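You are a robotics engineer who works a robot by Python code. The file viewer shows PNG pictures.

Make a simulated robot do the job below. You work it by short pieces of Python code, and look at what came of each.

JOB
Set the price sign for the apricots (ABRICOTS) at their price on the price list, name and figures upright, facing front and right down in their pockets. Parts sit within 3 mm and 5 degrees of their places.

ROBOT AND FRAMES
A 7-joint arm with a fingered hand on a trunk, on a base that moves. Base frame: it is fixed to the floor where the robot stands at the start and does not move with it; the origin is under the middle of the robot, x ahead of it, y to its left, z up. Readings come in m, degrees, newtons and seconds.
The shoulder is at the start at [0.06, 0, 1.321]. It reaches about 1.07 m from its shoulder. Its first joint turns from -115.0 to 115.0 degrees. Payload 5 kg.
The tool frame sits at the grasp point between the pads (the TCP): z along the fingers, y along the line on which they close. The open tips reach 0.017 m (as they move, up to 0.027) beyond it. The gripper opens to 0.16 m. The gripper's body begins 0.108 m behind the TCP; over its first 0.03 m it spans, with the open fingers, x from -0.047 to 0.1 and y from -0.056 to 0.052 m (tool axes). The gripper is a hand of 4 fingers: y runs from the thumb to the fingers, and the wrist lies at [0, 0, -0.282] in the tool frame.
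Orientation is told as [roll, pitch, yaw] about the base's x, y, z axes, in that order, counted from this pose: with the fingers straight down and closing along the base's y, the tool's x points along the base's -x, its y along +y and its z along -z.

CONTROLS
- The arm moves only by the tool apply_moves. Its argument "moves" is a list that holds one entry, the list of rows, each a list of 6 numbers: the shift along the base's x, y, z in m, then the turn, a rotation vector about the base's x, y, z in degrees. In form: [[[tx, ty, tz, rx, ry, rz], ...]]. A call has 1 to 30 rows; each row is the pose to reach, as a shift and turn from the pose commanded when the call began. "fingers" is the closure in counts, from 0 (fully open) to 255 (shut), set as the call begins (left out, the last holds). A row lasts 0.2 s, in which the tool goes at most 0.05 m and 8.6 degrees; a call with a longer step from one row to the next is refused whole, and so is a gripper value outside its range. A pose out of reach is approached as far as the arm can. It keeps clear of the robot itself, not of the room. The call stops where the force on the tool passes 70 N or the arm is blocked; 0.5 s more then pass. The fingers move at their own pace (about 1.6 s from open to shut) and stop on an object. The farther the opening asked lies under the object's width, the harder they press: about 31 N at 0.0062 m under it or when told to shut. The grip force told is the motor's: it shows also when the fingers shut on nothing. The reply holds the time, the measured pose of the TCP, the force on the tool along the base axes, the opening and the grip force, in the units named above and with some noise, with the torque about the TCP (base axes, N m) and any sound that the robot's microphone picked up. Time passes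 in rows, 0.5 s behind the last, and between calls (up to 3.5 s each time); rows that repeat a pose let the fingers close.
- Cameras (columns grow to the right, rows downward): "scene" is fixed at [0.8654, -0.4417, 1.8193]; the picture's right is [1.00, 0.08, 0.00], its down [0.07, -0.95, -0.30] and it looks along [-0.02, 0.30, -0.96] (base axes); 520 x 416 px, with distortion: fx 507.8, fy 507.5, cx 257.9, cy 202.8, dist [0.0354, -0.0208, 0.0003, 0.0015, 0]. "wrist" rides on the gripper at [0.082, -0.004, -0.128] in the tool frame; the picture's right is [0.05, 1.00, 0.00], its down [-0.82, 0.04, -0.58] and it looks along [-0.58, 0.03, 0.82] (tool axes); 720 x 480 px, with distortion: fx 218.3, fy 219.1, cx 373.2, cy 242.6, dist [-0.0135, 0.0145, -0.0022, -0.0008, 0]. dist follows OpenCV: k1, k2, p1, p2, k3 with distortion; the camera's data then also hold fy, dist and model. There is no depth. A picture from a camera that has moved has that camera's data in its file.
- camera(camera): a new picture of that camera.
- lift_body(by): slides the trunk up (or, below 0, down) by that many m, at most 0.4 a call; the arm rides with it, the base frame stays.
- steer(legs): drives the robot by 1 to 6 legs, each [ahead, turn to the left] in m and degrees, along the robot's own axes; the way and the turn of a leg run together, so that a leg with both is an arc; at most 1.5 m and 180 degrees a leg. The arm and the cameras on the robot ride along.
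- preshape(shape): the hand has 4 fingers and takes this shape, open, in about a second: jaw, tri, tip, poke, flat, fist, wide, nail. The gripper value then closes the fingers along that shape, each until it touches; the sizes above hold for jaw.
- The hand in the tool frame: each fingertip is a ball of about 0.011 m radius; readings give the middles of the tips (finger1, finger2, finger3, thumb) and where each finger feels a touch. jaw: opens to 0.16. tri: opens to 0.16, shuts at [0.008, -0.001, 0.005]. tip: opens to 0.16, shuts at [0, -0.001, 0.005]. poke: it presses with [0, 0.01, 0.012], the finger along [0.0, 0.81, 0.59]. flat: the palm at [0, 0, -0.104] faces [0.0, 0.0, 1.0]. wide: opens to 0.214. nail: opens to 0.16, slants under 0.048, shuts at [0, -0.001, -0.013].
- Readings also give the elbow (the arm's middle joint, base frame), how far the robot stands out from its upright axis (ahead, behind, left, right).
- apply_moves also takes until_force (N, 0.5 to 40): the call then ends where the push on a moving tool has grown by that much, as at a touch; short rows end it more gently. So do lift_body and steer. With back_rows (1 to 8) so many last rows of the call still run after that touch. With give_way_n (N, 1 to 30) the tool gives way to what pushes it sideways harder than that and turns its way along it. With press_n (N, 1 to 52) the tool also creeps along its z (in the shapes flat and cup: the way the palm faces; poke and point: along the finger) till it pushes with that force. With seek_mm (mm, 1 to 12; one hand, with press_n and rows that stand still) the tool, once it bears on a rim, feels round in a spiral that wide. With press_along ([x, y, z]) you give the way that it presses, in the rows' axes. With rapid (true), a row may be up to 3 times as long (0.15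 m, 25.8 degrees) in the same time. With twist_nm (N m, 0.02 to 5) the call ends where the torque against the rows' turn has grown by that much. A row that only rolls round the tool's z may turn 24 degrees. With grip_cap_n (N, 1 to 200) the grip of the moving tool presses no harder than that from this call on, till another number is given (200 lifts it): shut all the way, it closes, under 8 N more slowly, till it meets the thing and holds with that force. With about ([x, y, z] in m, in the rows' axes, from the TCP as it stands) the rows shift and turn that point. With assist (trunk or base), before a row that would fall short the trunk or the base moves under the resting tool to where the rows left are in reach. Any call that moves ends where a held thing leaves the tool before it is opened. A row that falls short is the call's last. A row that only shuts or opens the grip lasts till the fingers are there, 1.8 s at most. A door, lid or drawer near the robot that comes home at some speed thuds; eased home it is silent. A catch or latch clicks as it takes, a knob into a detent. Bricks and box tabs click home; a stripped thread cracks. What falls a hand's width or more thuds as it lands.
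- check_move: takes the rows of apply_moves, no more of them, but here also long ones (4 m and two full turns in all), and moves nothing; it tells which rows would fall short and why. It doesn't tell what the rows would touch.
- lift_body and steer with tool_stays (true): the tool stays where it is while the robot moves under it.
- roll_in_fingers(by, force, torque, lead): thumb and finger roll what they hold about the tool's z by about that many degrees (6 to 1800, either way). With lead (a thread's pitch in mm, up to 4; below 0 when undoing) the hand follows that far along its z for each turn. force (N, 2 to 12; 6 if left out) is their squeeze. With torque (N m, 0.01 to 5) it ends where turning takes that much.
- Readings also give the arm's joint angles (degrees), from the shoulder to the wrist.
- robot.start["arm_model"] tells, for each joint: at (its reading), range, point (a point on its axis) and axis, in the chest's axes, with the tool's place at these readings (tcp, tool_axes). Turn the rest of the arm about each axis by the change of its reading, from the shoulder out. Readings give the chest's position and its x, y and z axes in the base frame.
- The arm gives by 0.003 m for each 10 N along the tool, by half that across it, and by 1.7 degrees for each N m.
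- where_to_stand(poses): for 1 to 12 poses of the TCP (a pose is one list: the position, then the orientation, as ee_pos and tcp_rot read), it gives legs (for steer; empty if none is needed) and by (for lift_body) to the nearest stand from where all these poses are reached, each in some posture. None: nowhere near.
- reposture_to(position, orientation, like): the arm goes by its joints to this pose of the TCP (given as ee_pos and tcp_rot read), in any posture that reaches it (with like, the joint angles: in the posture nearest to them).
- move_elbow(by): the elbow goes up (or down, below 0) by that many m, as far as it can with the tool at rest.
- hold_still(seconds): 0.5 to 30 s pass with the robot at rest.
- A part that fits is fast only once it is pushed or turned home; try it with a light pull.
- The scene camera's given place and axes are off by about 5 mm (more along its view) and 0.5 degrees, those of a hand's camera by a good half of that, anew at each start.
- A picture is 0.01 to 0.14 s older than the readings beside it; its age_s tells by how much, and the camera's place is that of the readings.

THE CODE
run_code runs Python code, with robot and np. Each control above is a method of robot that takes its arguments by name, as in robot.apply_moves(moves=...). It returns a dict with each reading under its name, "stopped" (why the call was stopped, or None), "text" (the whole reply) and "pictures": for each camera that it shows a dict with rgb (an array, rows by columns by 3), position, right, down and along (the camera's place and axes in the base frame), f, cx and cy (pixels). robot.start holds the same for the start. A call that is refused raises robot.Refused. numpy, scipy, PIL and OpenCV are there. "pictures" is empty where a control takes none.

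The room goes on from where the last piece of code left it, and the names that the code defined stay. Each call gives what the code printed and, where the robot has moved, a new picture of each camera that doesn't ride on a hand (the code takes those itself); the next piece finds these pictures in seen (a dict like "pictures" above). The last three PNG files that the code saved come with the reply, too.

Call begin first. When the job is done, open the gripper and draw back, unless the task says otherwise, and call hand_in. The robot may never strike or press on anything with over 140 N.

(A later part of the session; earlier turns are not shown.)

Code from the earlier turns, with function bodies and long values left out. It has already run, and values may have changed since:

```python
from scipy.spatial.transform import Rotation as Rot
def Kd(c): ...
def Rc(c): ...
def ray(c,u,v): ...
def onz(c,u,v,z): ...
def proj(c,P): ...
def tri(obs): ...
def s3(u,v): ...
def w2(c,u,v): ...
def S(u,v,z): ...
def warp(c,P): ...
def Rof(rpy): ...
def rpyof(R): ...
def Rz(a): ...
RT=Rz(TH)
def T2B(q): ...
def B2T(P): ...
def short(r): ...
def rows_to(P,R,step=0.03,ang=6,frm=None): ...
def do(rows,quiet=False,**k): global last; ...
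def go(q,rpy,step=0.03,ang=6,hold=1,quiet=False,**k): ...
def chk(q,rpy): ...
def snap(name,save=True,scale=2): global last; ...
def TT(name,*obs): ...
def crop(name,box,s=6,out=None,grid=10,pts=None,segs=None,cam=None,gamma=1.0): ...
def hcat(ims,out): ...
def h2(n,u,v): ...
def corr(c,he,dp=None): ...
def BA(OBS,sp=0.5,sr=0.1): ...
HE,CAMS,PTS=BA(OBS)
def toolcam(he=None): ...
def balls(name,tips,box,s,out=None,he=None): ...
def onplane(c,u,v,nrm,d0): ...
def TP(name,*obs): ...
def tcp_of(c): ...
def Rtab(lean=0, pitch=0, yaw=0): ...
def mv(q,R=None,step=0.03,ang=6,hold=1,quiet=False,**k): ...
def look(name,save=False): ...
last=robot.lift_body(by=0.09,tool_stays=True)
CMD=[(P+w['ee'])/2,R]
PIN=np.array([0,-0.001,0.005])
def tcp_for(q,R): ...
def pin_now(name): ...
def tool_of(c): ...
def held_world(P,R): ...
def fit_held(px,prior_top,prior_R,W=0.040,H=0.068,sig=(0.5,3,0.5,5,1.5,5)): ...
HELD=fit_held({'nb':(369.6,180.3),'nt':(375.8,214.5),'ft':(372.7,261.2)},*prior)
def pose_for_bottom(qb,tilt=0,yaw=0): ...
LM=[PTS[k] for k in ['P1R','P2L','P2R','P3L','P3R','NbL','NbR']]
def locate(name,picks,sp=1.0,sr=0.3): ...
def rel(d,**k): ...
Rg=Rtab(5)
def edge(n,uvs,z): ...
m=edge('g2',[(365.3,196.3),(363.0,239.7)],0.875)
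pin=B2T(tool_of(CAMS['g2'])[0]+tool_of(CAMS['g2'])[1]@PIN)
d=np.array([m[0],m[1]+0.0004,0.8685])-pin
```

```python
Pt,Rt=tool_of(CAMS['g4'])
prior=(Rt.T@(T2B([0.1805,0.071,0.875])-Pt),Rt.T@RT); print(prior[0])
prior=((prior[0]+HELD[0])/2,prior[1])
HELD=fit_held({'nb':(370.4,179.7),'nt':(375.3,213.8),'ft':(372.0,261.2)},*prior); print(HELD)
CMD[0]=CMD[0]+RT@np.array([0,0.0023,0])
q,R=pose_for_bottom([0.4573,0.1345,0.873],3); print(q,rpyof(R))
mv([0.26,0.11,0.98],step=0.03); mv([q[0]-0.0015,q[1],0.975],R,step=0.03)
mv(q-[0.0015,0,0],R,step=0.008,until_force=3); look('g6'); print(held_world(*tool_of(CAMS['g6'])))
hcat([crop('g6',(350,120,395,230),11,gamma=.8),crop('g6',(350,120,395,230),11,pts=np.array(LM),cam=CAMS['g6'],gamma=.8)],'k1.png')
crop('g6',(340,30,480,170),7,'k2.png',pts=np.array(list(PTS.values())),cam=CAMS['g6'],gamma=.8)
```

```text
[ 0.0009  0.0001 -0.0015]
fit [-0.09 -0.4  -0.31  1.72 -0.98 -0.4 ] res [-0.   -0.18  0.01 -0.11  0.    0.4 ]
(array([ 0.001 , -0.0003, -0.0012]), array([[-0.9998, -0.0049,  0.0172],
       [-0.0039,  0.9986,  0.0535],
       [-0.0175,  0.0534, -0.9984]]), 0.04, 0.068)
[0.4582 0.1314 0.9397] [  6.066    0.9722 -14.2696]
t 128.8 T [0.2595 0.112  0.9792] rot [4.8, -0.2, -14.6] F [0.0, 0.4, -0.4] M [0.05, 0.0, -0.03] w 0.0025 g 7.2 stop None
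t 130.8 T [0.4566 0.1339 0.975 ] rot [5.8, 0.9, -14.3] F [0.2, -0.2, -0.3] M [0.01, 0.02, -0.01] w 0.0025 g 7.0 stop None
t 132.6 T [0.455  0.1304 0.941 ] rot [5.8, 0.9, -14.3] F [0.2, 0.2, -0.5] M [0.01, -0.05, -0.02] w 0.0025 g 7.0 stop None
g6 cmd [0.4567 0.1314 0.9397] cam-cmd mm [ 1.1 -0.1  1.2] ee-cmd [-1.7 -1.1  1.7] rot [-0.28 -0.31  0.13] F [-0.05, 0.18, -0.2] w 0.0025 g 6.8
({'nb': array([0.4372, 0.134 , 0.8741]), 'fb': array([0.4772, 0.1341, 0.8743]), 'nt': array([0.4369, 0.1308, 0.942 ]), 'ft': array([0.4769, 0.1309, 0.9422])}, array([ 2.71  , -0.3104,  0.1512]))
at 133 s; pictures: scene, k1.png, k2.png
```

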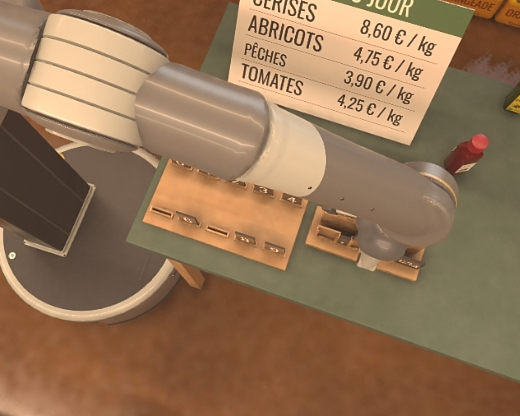

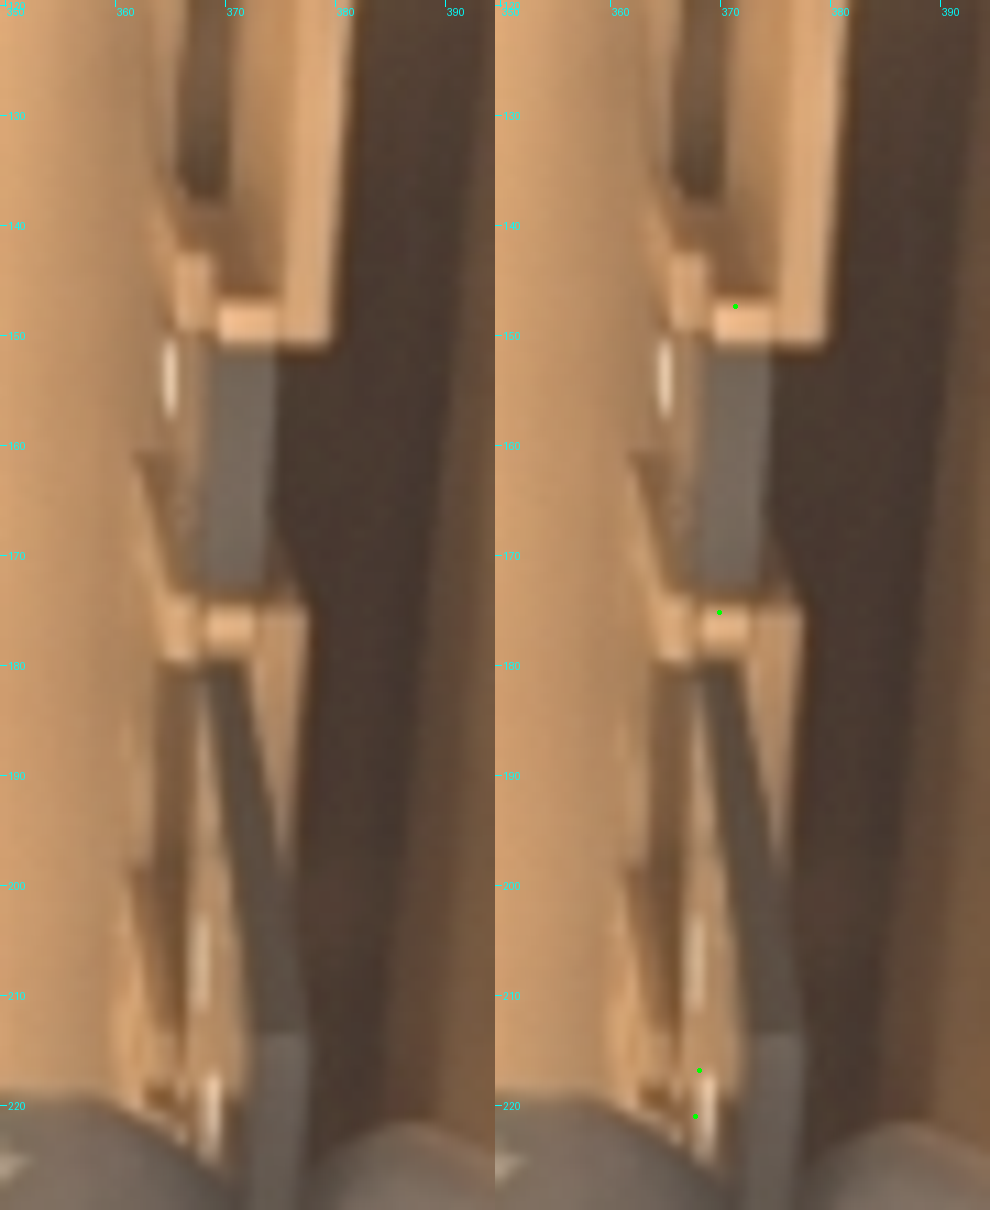

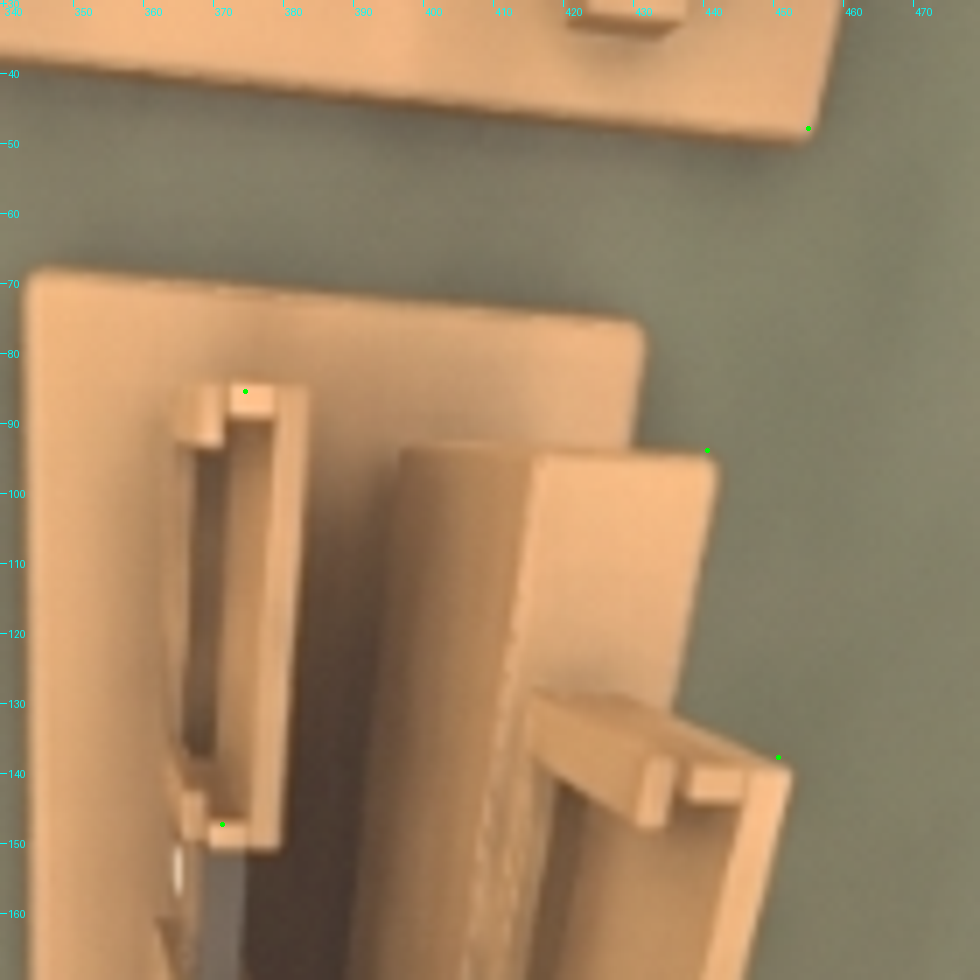

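```python
PR=locate('g6',{'P1L':(375.5,86.7),'P1R':(372.0,148.8),'P2L':(370.3,176.3),'NbL':(452.5,139.3),'stepBL':(441.8,94.8),'rackBR':(455.5,49.0)})
hw=held_world(*PR); print(hw)
d=np.array([0.4575,0.1348,0.868])-(hw[0]['nb']+hw[0]['fb'])/2; print(d)
rel([d[0],d[1],0]); rel([0,0,d[2]],step=0.002,until_force=2); look('g7'); print(held_world(*tool_of(CAMS['g7'])))
hcat([crop('f6',(352,160,388,230),14,gamma=.8),crop('g7',(352,160,388,230),14,gamma=.8)],'k1.png')
```

```text
loc [-0.16 -0.76 -1.18] [ 0.08  0.15 -0.01] res [-0.1 -0.1  0.1 -0.2  0.3  0.1 -0.3 -0.1 -0.1  0.2  0.1 -0. ]
({'nb': array([0.4366, 0.1335, 0.8727]), 'fb': array([0.4766, 0.1336, 0.8728]), 'nt': array([0.4364, 0.1302, 0.9406]), 'ft': array([0.4764, 0.1303, 0.9408])}, array([ 2.7893, -0.1602,  0.138 ]))
[ 0.0009  0.0013 -0.0048]
t 133.7 T [0.4563 0.1323 0.9414] rot [5.7, 0.7, -14.2] F [-0.2, -0.4, -0.2] M [0.0, 0.04, 0.01] w 0.0025 g 7.3 stop None
t 134.7 T [0.457  0.1314 0.936 ] rot [5.7, 0.7, -14.1] F [-0.5, -0.1, -0.8] M [0.0, -0.01, -0.01] w 0.0025 g 6.7 stop None
g7 cmd [0.4577 0.1326 0.935 ] cam-cmd mm [-1.  -1.5 -0.1] ee-cmd [-0.7 -1.1  1.1] rot [-0.25 -0.11  0.1 ] F [0.18, 0.4, -0.12] w 0.0025 g 6.9
({'nb': array([0.4359, 0.134 , 0.8681]), 'fb': array([0.4759, 0.1341, 0.8681]), 'nt': array([0.4357, 0.1307, 0.936 ]), 'ft': array([0.4757, 0.1308, 0.9361])}, array([ 2.7396, -0.1113,  0.1211]))
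at 135 s; pictures: scene, k1.png
```

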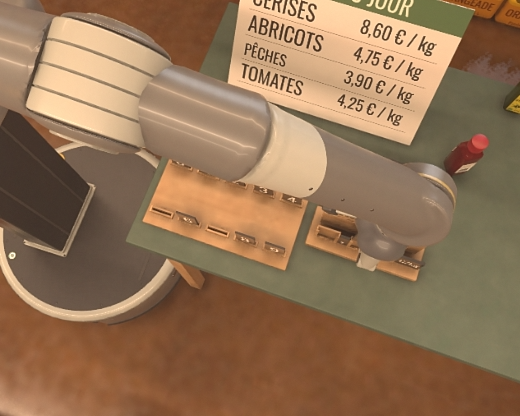

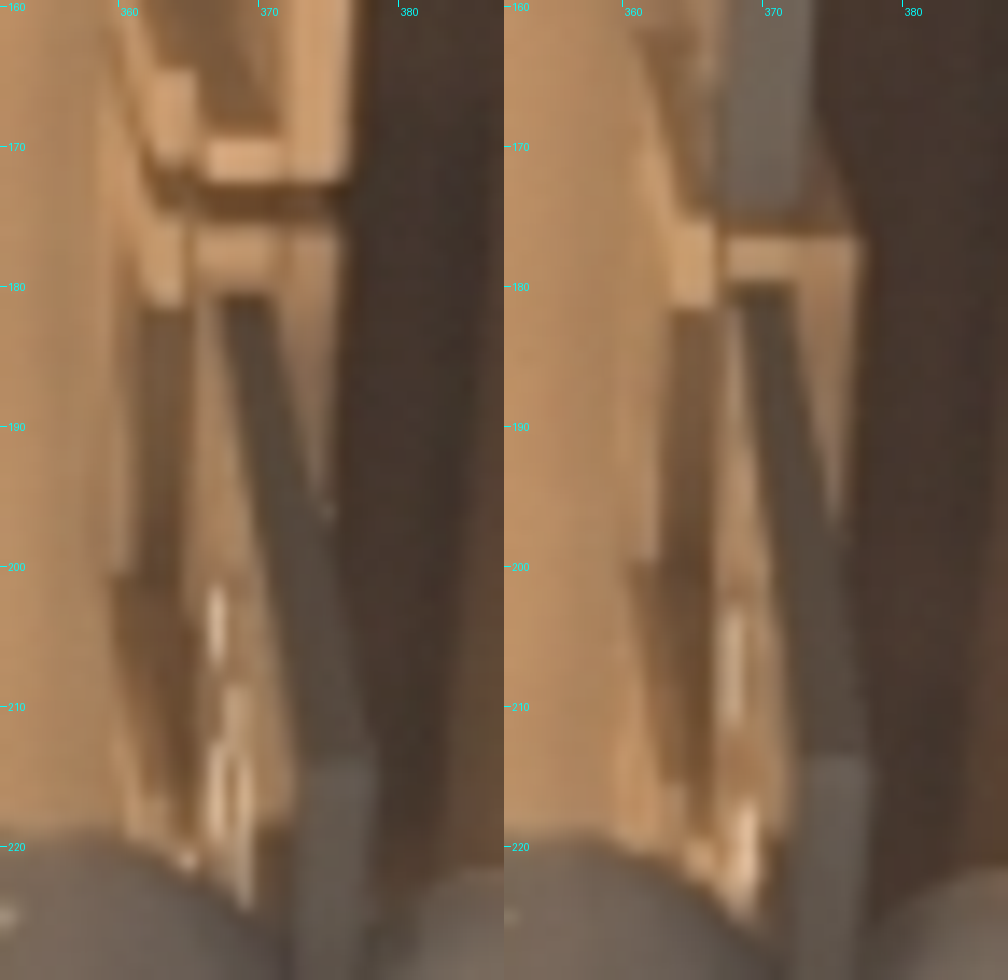

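```python
rel([0.0013,0.0004,0]); r=rel([0,0,-0.003],step=0.001,until_force=2); look('g8')
if not r['stopped']:
    r=rel([0,0,-0.006],step=0.001,until_force=2); look('g9'); print(held_world(*tool_of(CAMS['g9'])))
    hcat([crop('g8',(352,160,388,230),14,gamma=.8),crop('g9',(352,160,388,230),14,gamma=.8)],'k1.png')
else: crop('g8',(352,160,388,230),14,'k1.png',gamma=.8)
```

```text
t 135.7 T [0.4566 0.1318 0.9366] rot [5.8, 0.7, -14.2] F [-0.3, -0.6, -0.5] M [0.02, 0.03, 0.0] w 0.0025 g 7.7 stop None
t 136.9 T [0.4589 0.1341 0.9317] rot [5.8, 0.7, -14.2] F [-1.4, 0.3, -0.7] M [0.01, -0.03, 0.02] w 0.0025 g 7.0 stop None
g8 cmd [0.459 0.133 0.932] cam-cmd mm [-0.4  0.4 -1.5] ee-cmd [ 0.1  1.  -0.3] rot [-0.21 -0.17  0.06] F [0.31, -0.04, -0.4] w 0.0025 g 7.3
t 139.2 T [0.4573 0.1332 0.9263] rot [5.8, 0.7, -14.2] F [-0.3, -0.6, 0.4] M [0.0, -0.03, -0.02] w 0.0025 g 7.3 stop None
g9 cmd [0.459 0.133 0.926] cam-cmd mm [ 0.9  0.1 -0.5] ee-cmd [-1.7  0.1  0.4] rot [-0.34 -0.19  0.07] F [-0.13, -0.2, -0.14] w 0.0025 g 6.8
({'nb': array([0.4392, 0.1359, 0.8586]), 'fb': array([0.4792, 0.1359, 0.8587]), 'nt': array([0.439 , 0.1327, 0.9265]), 'ft': array([0.479 , 0.1328, 0.9267])}, array([ 2.652 , -0.193 ,  0.0861]))
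at 140 s; pictures: scene, k1.png
```

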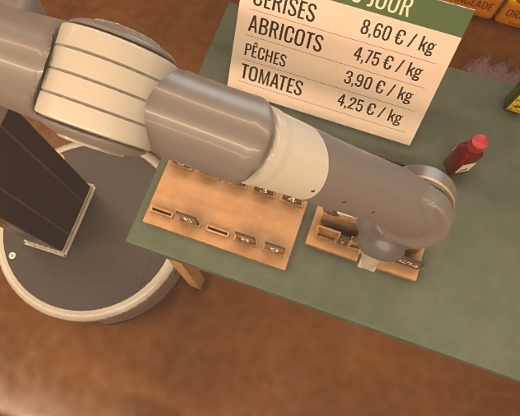

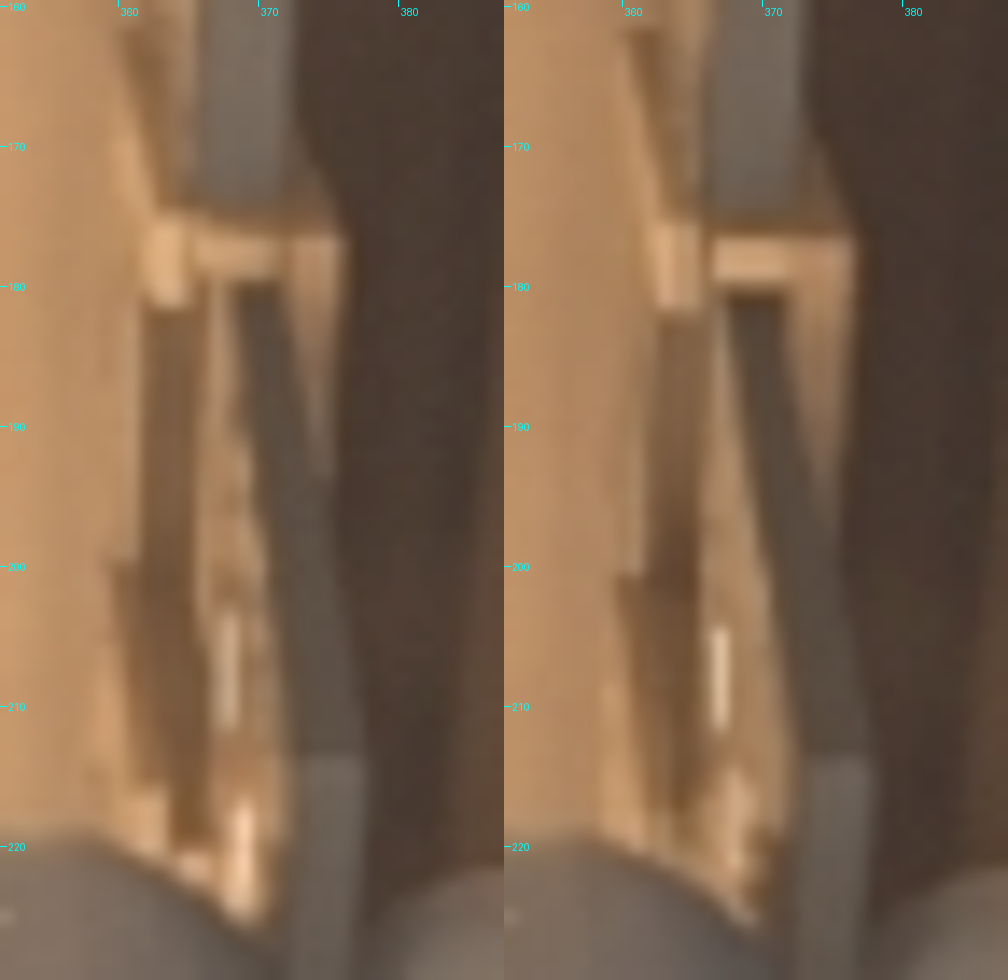

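```python
q=B2T(CMD[0]); R=RT@Rot.from_euler('x',1.2,degrees=True).as_matrix()@RT.T@CMD[1]
r=mv(q+[-0.0003,-0.0038,-0.0075],R,step=0.001,until_force=2.5); look('g10'); print(last.get('touch'))
if not r['stopped']:
    r=rel([0,-0.002,0],hold=3,fingers=243); look('g11')
    rel([0,0,0.02],step=0.004); look('g12')
    hcat([crop(n,(350,160,400,275),9,gamma=.8) for n in ('g10','g11','g12')],'k1.png')
```

```text
t 142.0 T [0.4585 0.1285 0.9173] rot [6.8, 1.1, -14.2] F [0.7, 0.3, 0.5] M [0.01, -0.01, 0.01] w 0.0025 g 6.3 stop None
g10 cmd [0.4587 0.1292 0.9185] cam-cmd mm [ 1.1  0.  -2.1] ee-cmd [-0.2 -0.7 -1.1] rot [-0.49  0.16  0.05] F [-0.57, 0.14, 0.17] w 0.0025 g 7.1
[None, [0.0, 0.0012, 0.0055], None, [-0.0006, -0.0028, 0.0038]]
t 143.4 T [0.4582 0.1281 0.9177] rot [6.8, 1.1, -14.2] F [0.7, -0.3, 0.4] M [-0.01, 0.02, 0.0] w 0.0051 g 0.0 stop None
g11 cmd [0.4587 0.1272 0.9185] cam-cmd mm [ 1.2 -0.5 -0.7] ee-cmd [-0.5  1.  -0.8] rot [-0.43  0.13  0.1 ] F [-0.16, 0.2, -0.21] w 0.005 g 0.1
t 145.5 T [0.4575 0.1274 0.9372] rot [6.8, 1.1, -14.2] F [0.6, 0.4, -0.8] M [0.03, -0.02, -0.02] w 0.0078 g 0.0 stop None
g12 cmd [0.4587 0.1272 0.9385] cam-cmd mm [ 0.3 -0.6 -1.2] ee-cmd [-1.2  0.3 -1.3] rot [-0.52  0.06  0.08] F [-0.21, -0.15, -0.29] w 0.0078 g 0.1
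at 146 s; pictures: scene, k1.png
```

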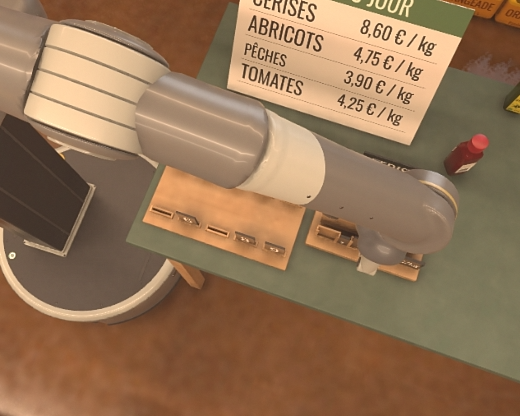

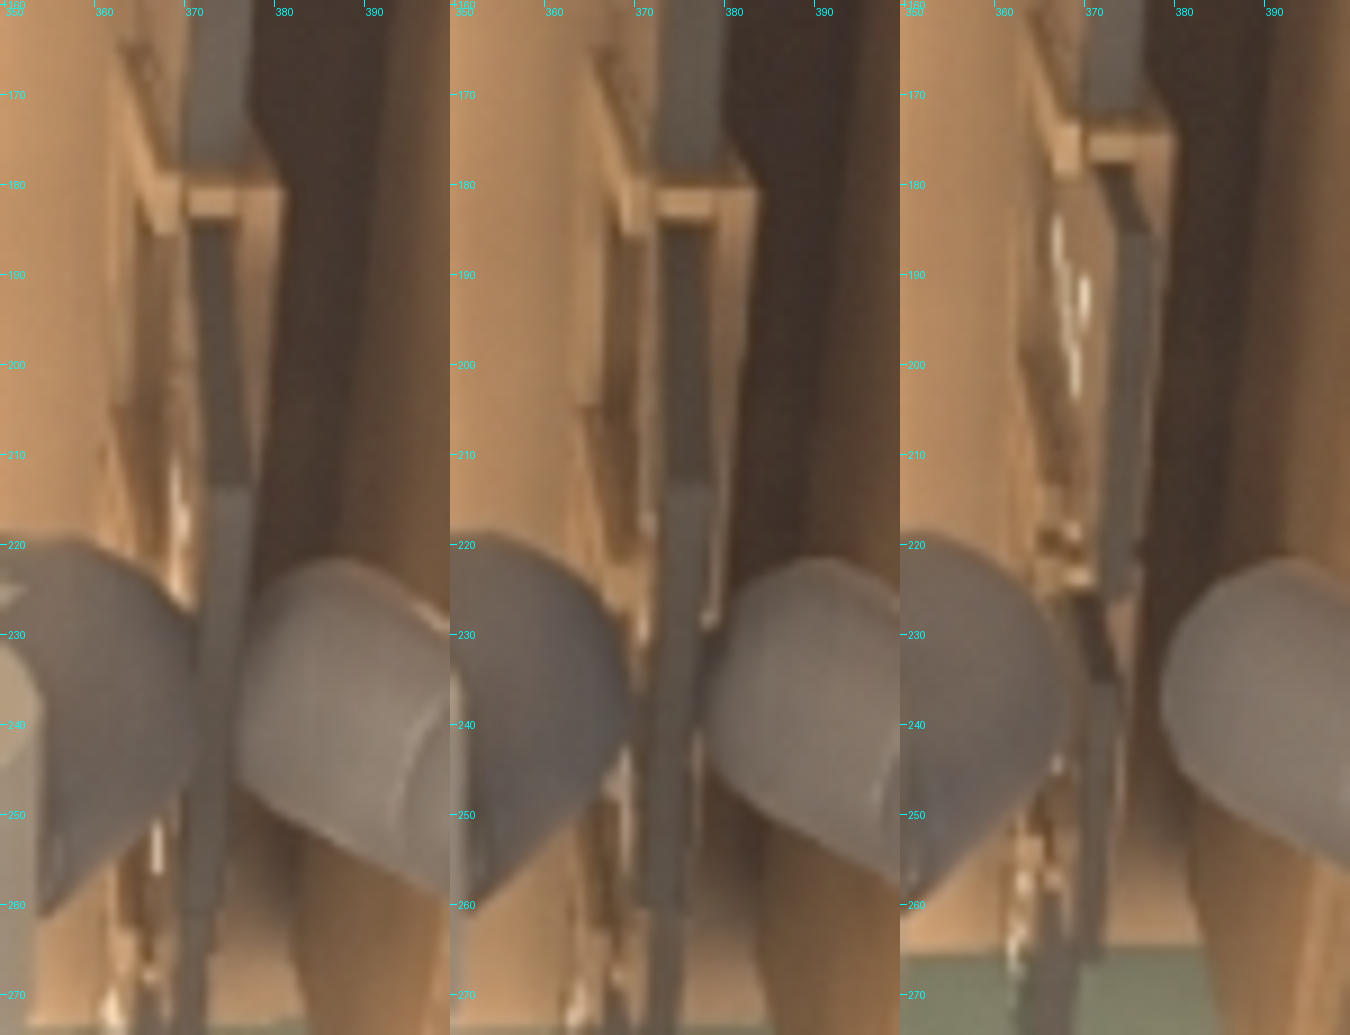

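```python
edge('g12',[(375.4,185.3),(373,225.7)],0.884)
TP('name lip L top',('g6',433,142.8),h2('b2',858,234),h2('b4',1129,234),h2('b1',829,438))
TP('name side L top',('g6',442,141.5),h2('b2',878,230),h2('b4',1153,228),h2('b1',846,440))
TP('name side R top',h2('d3',649,222),h2('d4',421,214),h2('b2',803,626),('f10',421.5,289.3))
rel([0,0,0.035],step=0.01)
mv([0.36,0.182,0.96],Rtab(0),fingers=222); look('h1')
Rg=Rtab(5,20)
mv(tcp_for([0.296,0.182,0.93],Rg),Rg); mv(tcp_for([0.296,0.182,0.898],Rg),Rg,step=0.01,until_force=3); look('h2',True); print(last['joint angles'],last['fingertips'])
hcat([crop('h1',(355,80,405,180),10,gamma=.7),crop('h2',(350,110,400,240),8,gamma=.7)],'k1.png')
```

```text
g12 [0.4384 0.1334 0.884  0.4782 0.1336 0.884 ] mid [0.4583 0.1335 0.884 ] len 0.03979952795681993
name lip L top [0.3941 0.1634 0.9309] [[0.0, -0.1], [-0.2, 0.6], [-0.1, -0.8], [0.3, 0.3]]
name side L top [0.3928 0.1678 0.9333] [[0.1, -0.1], [0.3, 0.4], [0.4, 0.1], [-0.5, -0.3]]
name side R top [0.5465 0.1673 0.9321] [[1.3, -0.2], [0.6, -0.4], [-0.5, 0.3], [2.0, -0.4]]
t 147.1 T [0.4572 0.1256 0.9727] rot [7.2, 1.1, -14.3] F [-0.6, 0.4, -0.4] M [-0.03, 0.02, -0.03] w 0.0078 g 0.1 stop None
t 148.6 T [0.3611 0.1809 0.9619] rot [0.0, -0.2, -14.4] F [-0.6, 1.1, 0.1] M [0.02, -0.01, 0.03] w 0.0213 g 0.1 stop None
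h1 cmd [0.36  0.182 0.96 ] cam-cmd mm [ 2.9 -1.6  1. ] ee-cmd [ 1.  -1.   1.9] rot [ 0.07 -0.14  0.19] F [-0.13, 0.04, -0.03] w 0.0213 g 0.1
t 150.5 T [0.2949 0.1815 0.9356] rot [4.9, -20.0, -14.6] F [1.1, 0.4, 0.7] M [-0.01, 0.0, -0.01] w 0.0213 g 0.0 stop None
t 152.1 T [0.2943 0.1843 0.9044] rot [4.8, -19.9, -14.6] F [0.2, 0.7, -0.1] M [-0.01, 0.0, 0.02] w 0.0213 g 0.1 stop None
h2 cmd [0.2943 0.1826 0.9028] cam-cmd mm [0.8 0.4 0.6] ee-cmd [-0.   1.8  1.8] rot [-0.16  0.02  0.04] F [0.31, -0.06, 0.22] w 0.0213 g 0.1
[-12.8, 47.5, -4.9, 119.9, -26.5, -10.5, -47.0] [[0.0301, 0.1248, -0.0144], [-0.0002, 0.0207, 0.0068], [-0.0306, 0.1238, -0.014], [0.0006, -0.0228, 0.0035]]
at 153 s; pictures: scene, h2.png, k1.png
```

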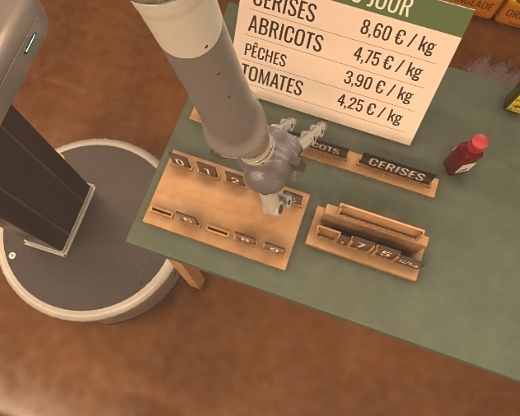

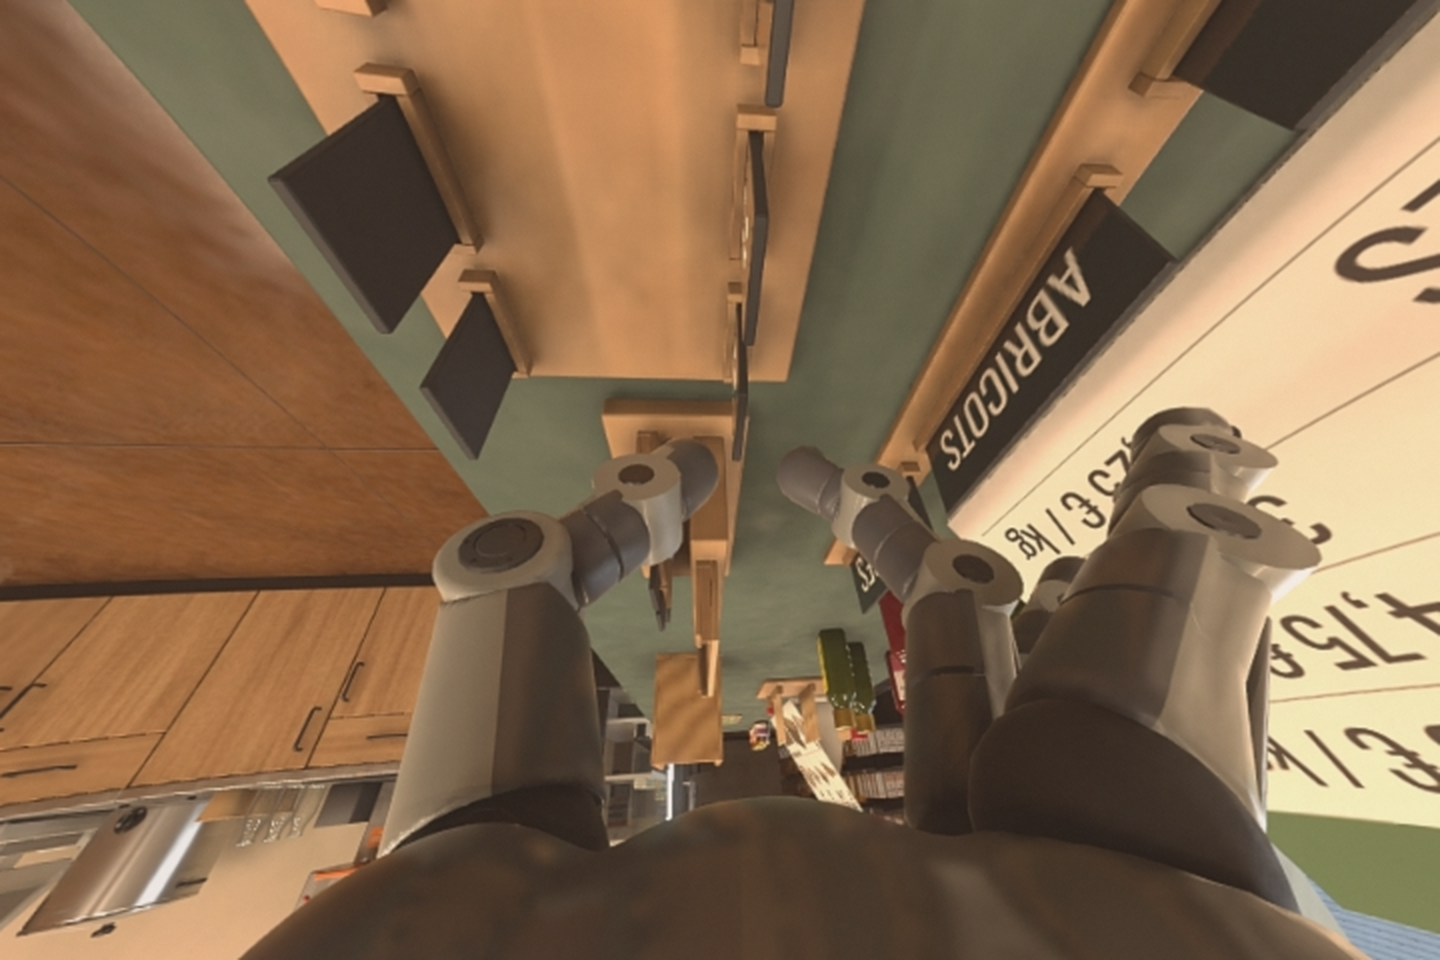

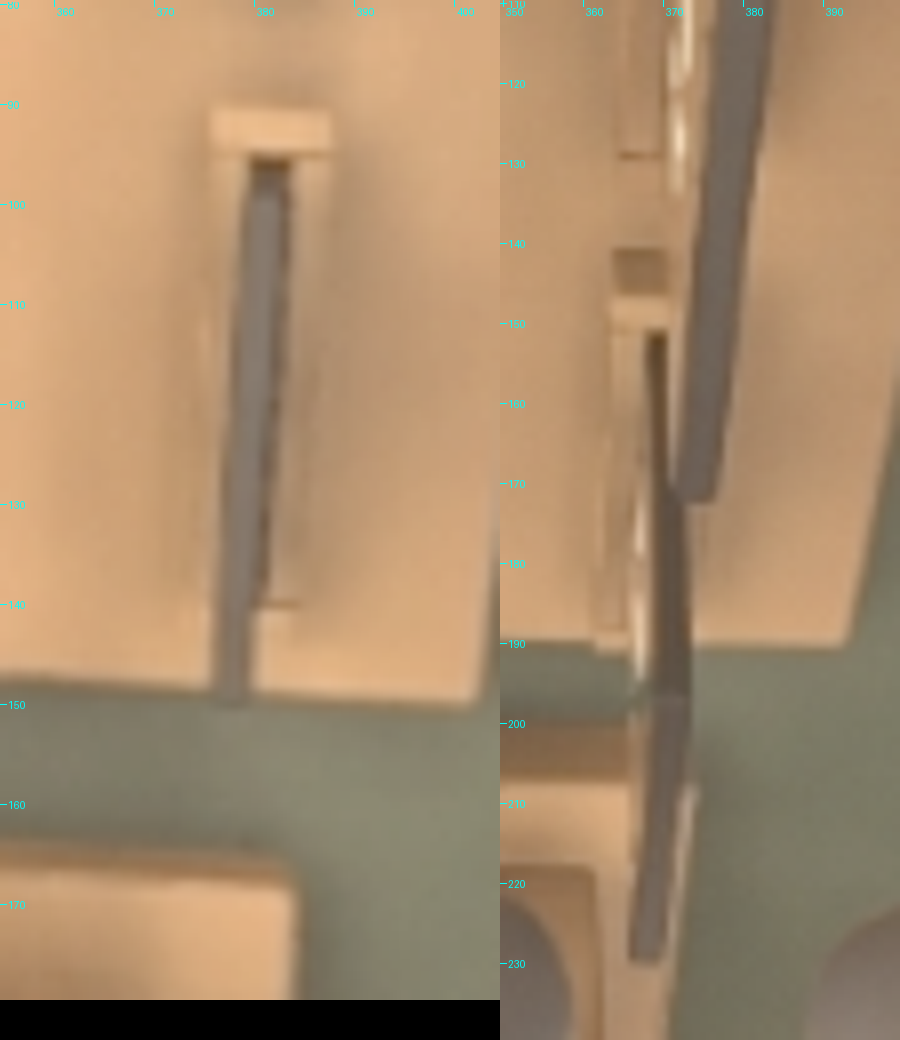

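```python
print(B2T(last['elbow']))
edge('h1',[(381.2,97.0),(377.7,150.2)],0.875); m=edge('h2',[(371.3,196.7),(367.8,230.2)],0.875)
TP('4L',('h1',381.2,97.0),('h2',371.3,196.7)); TP('4R',('h1',377.7,150.2),('h2',367.8,230.2))
PR=locate('h2',{'rackBR':(392.8,190.2),'abrL':((1174.5)/2-.5,259.5/2-.5),'abrR':(947.5/2-.5,514.5/2-.5)})
m=edge('h2',[(371.3,196.7),(367.8,230.2)],0.875)
pin=B2T(PR[0]+PR[1]@PIN); print(pin)
d=np.array([m[0]-0.006,m[1]+0.0005,0.868])-pin; print(d)
rel([d[0],d[1],-0.012],step=0.01); rel([0,0,d[2]+0.012],step=0.005,until_force=3)
look('h3'); print(pin_now('h3'),last.get('touch'))
crop('h3',(310,140,440,290),7,'k1.png',gamma=.8)
```

```text
[0.0693 0.1594 1.5433]
h1 [0.2812 0.1823 0.875  0.3221 0.1822 0.875 ] mid [0.3016 0.1823 0.875 ] len 0.04082200628964367
h2 [0.2811 0.1818 0.875  0.3206 0.1817 0.875 ] mid [0.3008 0.1817 0.875 ] len 0.03952668620417878
4L [0.2813 0.1821 0.8748] [[-0.3, 0.0], [0.3, -0.0]]
4R [0.3224 0.182  0.8736] [[-0.2, 0.0], [0.2, -0.0]]
loc [ 1.53  0.41 -0.06] [ 0.35  0.16 -0.04] res [-0.7 -1.  -0.2  0.6  1.3  0.1]
h2 [0.282  0.1828 0.875  0.3213 0.1826 0.875 ] mid [0.3017 0.1827 0.875 ] len 0.039291660396341244
[0.2981 0.1833 0.8983]
[-0.0024 -0.0001 -0.0303]
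t 153.4 T [0.2922 0.1837 0.8922] rot [4.8, -19.9, -14.5] F [-0.6, -0.3, -0.3] M [-0.03, 0.0, 0.02] w 0.0213 g 0.0 stop None
t 154.6 T [0.2894 0.1822 0.8739] rot [4.8, -19.9, -14.5] F [0.5, 0.2, 0.5] M [-0.03, 0.0, 0.03] w 0.0213 g 0.1 stop None
h3 cmd [0.2919 0.1825 0.8725] cam-cmd mm [-0.6  0.1  0.8] ee-cmd [-2.5 -0.5  1.6] rot [-0.16  0.    0.03] F [0.25, -0.07, -0.12] w 0.0213 g 0.1
[0.293  0.182  0.8685] None
at 155 s; pictures: scene, k1.png
```

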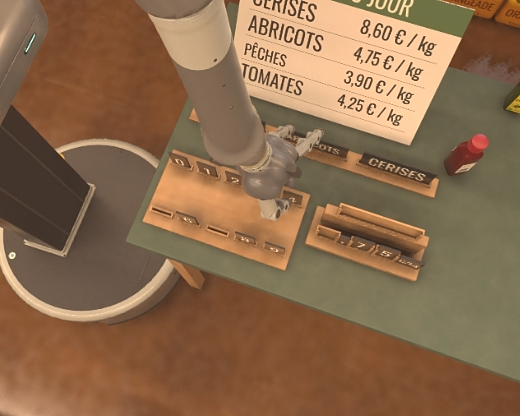

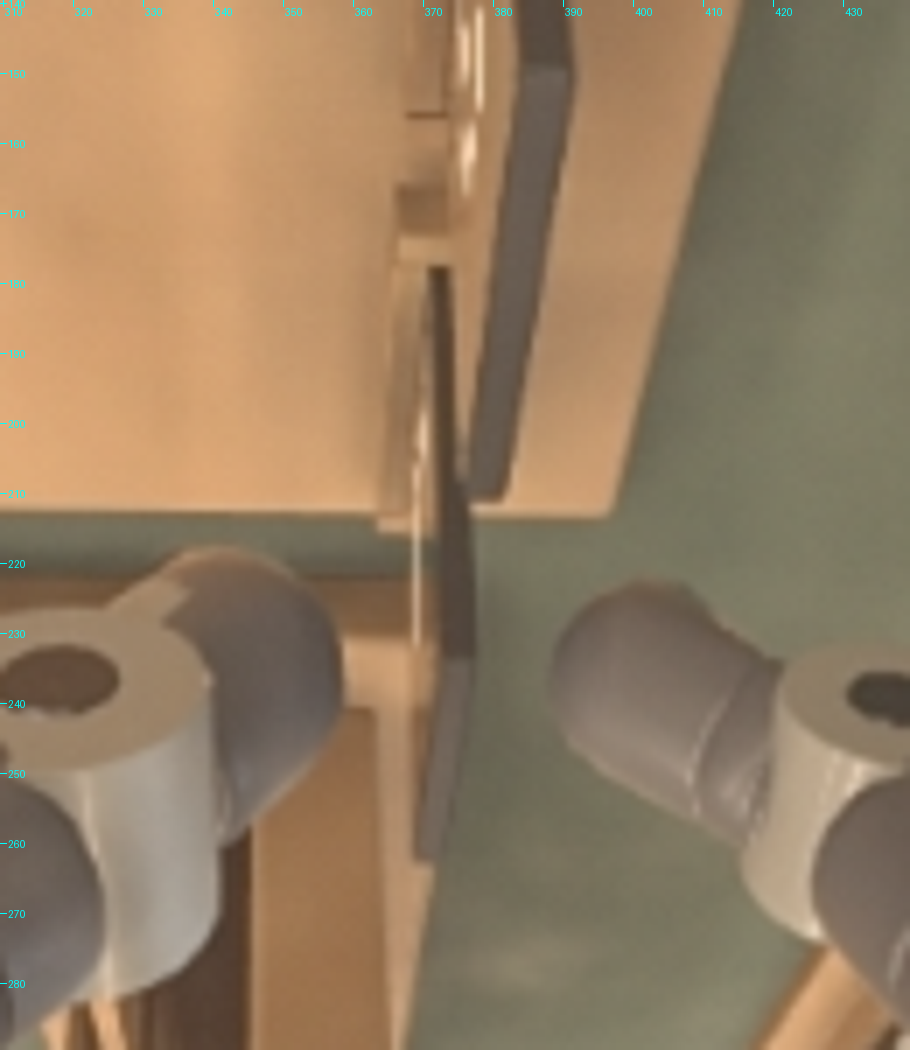

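```python
PTS['t4L']=np.array([0.2817,0.1822,0.875]); PTS['t4R']=np.array([0.3217,0.1822,0.875])
PR=locate('h3',{'rackBR':(396.8,213.4),'t4L':(374.8,233.3),'t4R':(370.8,262.7)})
print(B2T(PR[0]+PR[1]@PIN))
prior4=(PR[1].T@(T2B([0.3017,0.1822,0.875])-PR[0]),PR[1].T@RT)
do([[0]*6]*8,fingers=255,grip_cap_n=7); look('h4'); print(last.get('touch'),last['fingertips'])
rel([0,0,0.02],step=0.004); rel([0,0,0.06],step=0.015); look('h5'); print(last.get('touch'))
hcat([crop('h4',(345,160,405,275),10,gamma=.8),crop('h5',(345,160,405,275),10,gamma=.8)],'k1.png')
```

```text
loc [-0.25  0.    0.91] [-0.23  0.25  0.02] res [-0.1 -0.7  0.2  0.2 -0.1  0.4]
[0.2924 0.1817 0.8688]
t 157.9 T [0.2895 0.182  0.8741] rot [4.8, -19.9, -14.5] F [0.0, -0.2, -0.1] M [0.02, -0.02, 0.04] w 0.0006 g 6.9 stop None
h4 cmd [0.2919 0.1825 0.8725] cam-cmd mm [-0.5  0.2  0.7] ee-cmd [-2.4 -0.4  1.6] rot [-0.13  0.    0.03] F [-0.23, 0.27, 0.24] w 0.0006 g 7.2
[None, [-0.0007, 0.0011, 0.0052], None, [0.0001, -0.0021, 0.0046]] [[0.03, 0.0988, 0.0026], [-0.0003, 0.0091, 0.0058], [-0.0301, 0.1018, 0.0035], [-0.0001, -0.0136, 0.0045]]
t 159.9 T [0.2904 0.1826 0.8922] rot [4.8, -19.9, -14.5] F [0.9, -0.3, 0.2] M [0.04, -0.01, -0.03] w 0.0009 g 7.0 stop None
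t 161.4 T [0.2895 0.1824 0.954 ] rot [4.8, -19.9, -14.5] F [0.2, -0.1, -0.9] M [0.01, 0.01, -0.03] w 0.0009 g 7.4 stop None
h5 cmd [0.2919 0.1825 0.9525] cam-cmd mm [-2.  -1.8  1.9] ee-cmd [-2.8 -0.2  1.8] rot [-0.19 -0.07 -0.03] F [-0.23, 0.28, 0.09] w 0.0009 g 7.1
[None, [-0.0005, 0.0011, 0.0063], None, [0.0005, -0.0027, 0.0035]]
at 162 s; pictures: scene, k1.png
```

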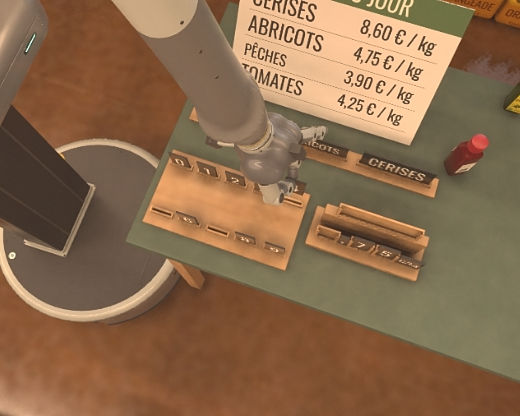

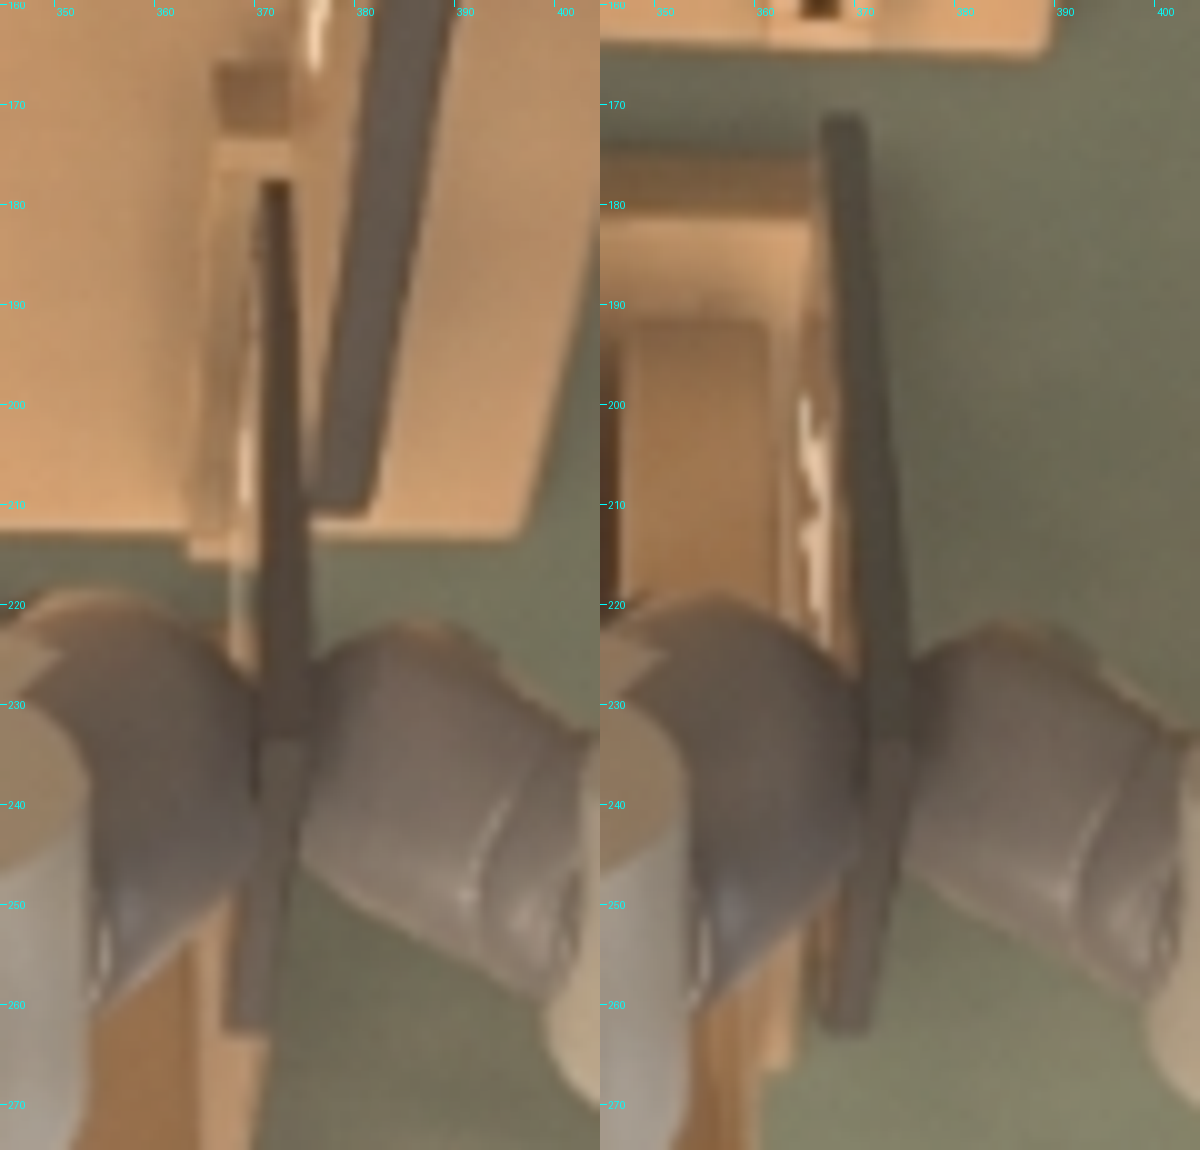

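```python
HELD=fit_held({'nb':(368.8,171.2),'nt':(373.5,233.3),'ft':(369.3,263.0)},*prior4); print(HELD)
PTS['P1L']=np.array([0.3678,0.1341,0.8672])
q,R=pose_for_bottom([0.3896,0.1345,0.874],1.5); print(q,rpyof(R))
mv([0.31,q[1],0.965],R,step=0.02); mv([q[0],q[1],0.965],R,step=0.02)
mv(q,R,step=0.008,until_force=3); look('h6',True); print(held_world(*tool_of(CAMS['h6'])))
hcat([crop('h6',(330,130,450,290),7,gamma=.8),crop('h6',(330,130,450,290),7,pts=np.array(list(PTS.values())),cam=CAMS['h6'],gamma=.8)],'k1.png')
```

```text
fit [ 0.33 -1.03 -0.16  0.2  -1.13 -0.28] res [ 0.01 -0.39  0.01 -0.19  0.01  0.57]
(array([-0.0111, -0.0014,  0.0026]), array([[-0.9476, -0.009 , -0.3193],
       [-0.0338,  0.9968,  0.0722],
       [ 0.3176,  0.0792, -0.9449]]), 0.04, 0.068)
[0.3782 0.1338 0.941 ] [  5.9524 -18.6276 -14.5608]
t 163.2 T [0.3107 0.1329 0.9645] rot [5.8, -18.7, -14.4] F [0.1, 0.1, 0.4] M [0.02, 0.02, 0.01] w 0.0009 g 6.9 stop None
t 164.5 T [0.3783 0.1339 0.9638] rot [5.8, -18.6, -14.4] F [-0.5, 0.7, -0.5] M [-0.02, 0.01, -0.02] w 0.0009 g 6.7 stop None
t 166.0 T [0.3771 0.1336 0.9408] rot [5.9, -18.7, -14.4] F [-0.3, -0.2, -1.1] M [0.01, -0.01, 0.01] w 0.0009 g 6.6 stop None
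h6 cmd [0.3782 0.1338 0.941 ] cam-cmd mm [ 0.4 -1.3  0.1] ee-cmd [-1.1 -0.1 -0.2] rot [-0.1   0.03  0.01] F [0.4, 0.45, -0.2] w 0.0009 g 7.3
({'nb': array([0.37  , 0.133 , 0.8741]), 'fb': array([0.41 , 0.133, 0.874]), 'nt': array([0.37  , 0.1314, 0.942 ]), 'ft': array([0.41  , 0.1314, 0.942 ])}, array([1.3856, 0.031 , 0.0162]))
at 167 s; pictures: scene, h6.png, k1.png
```

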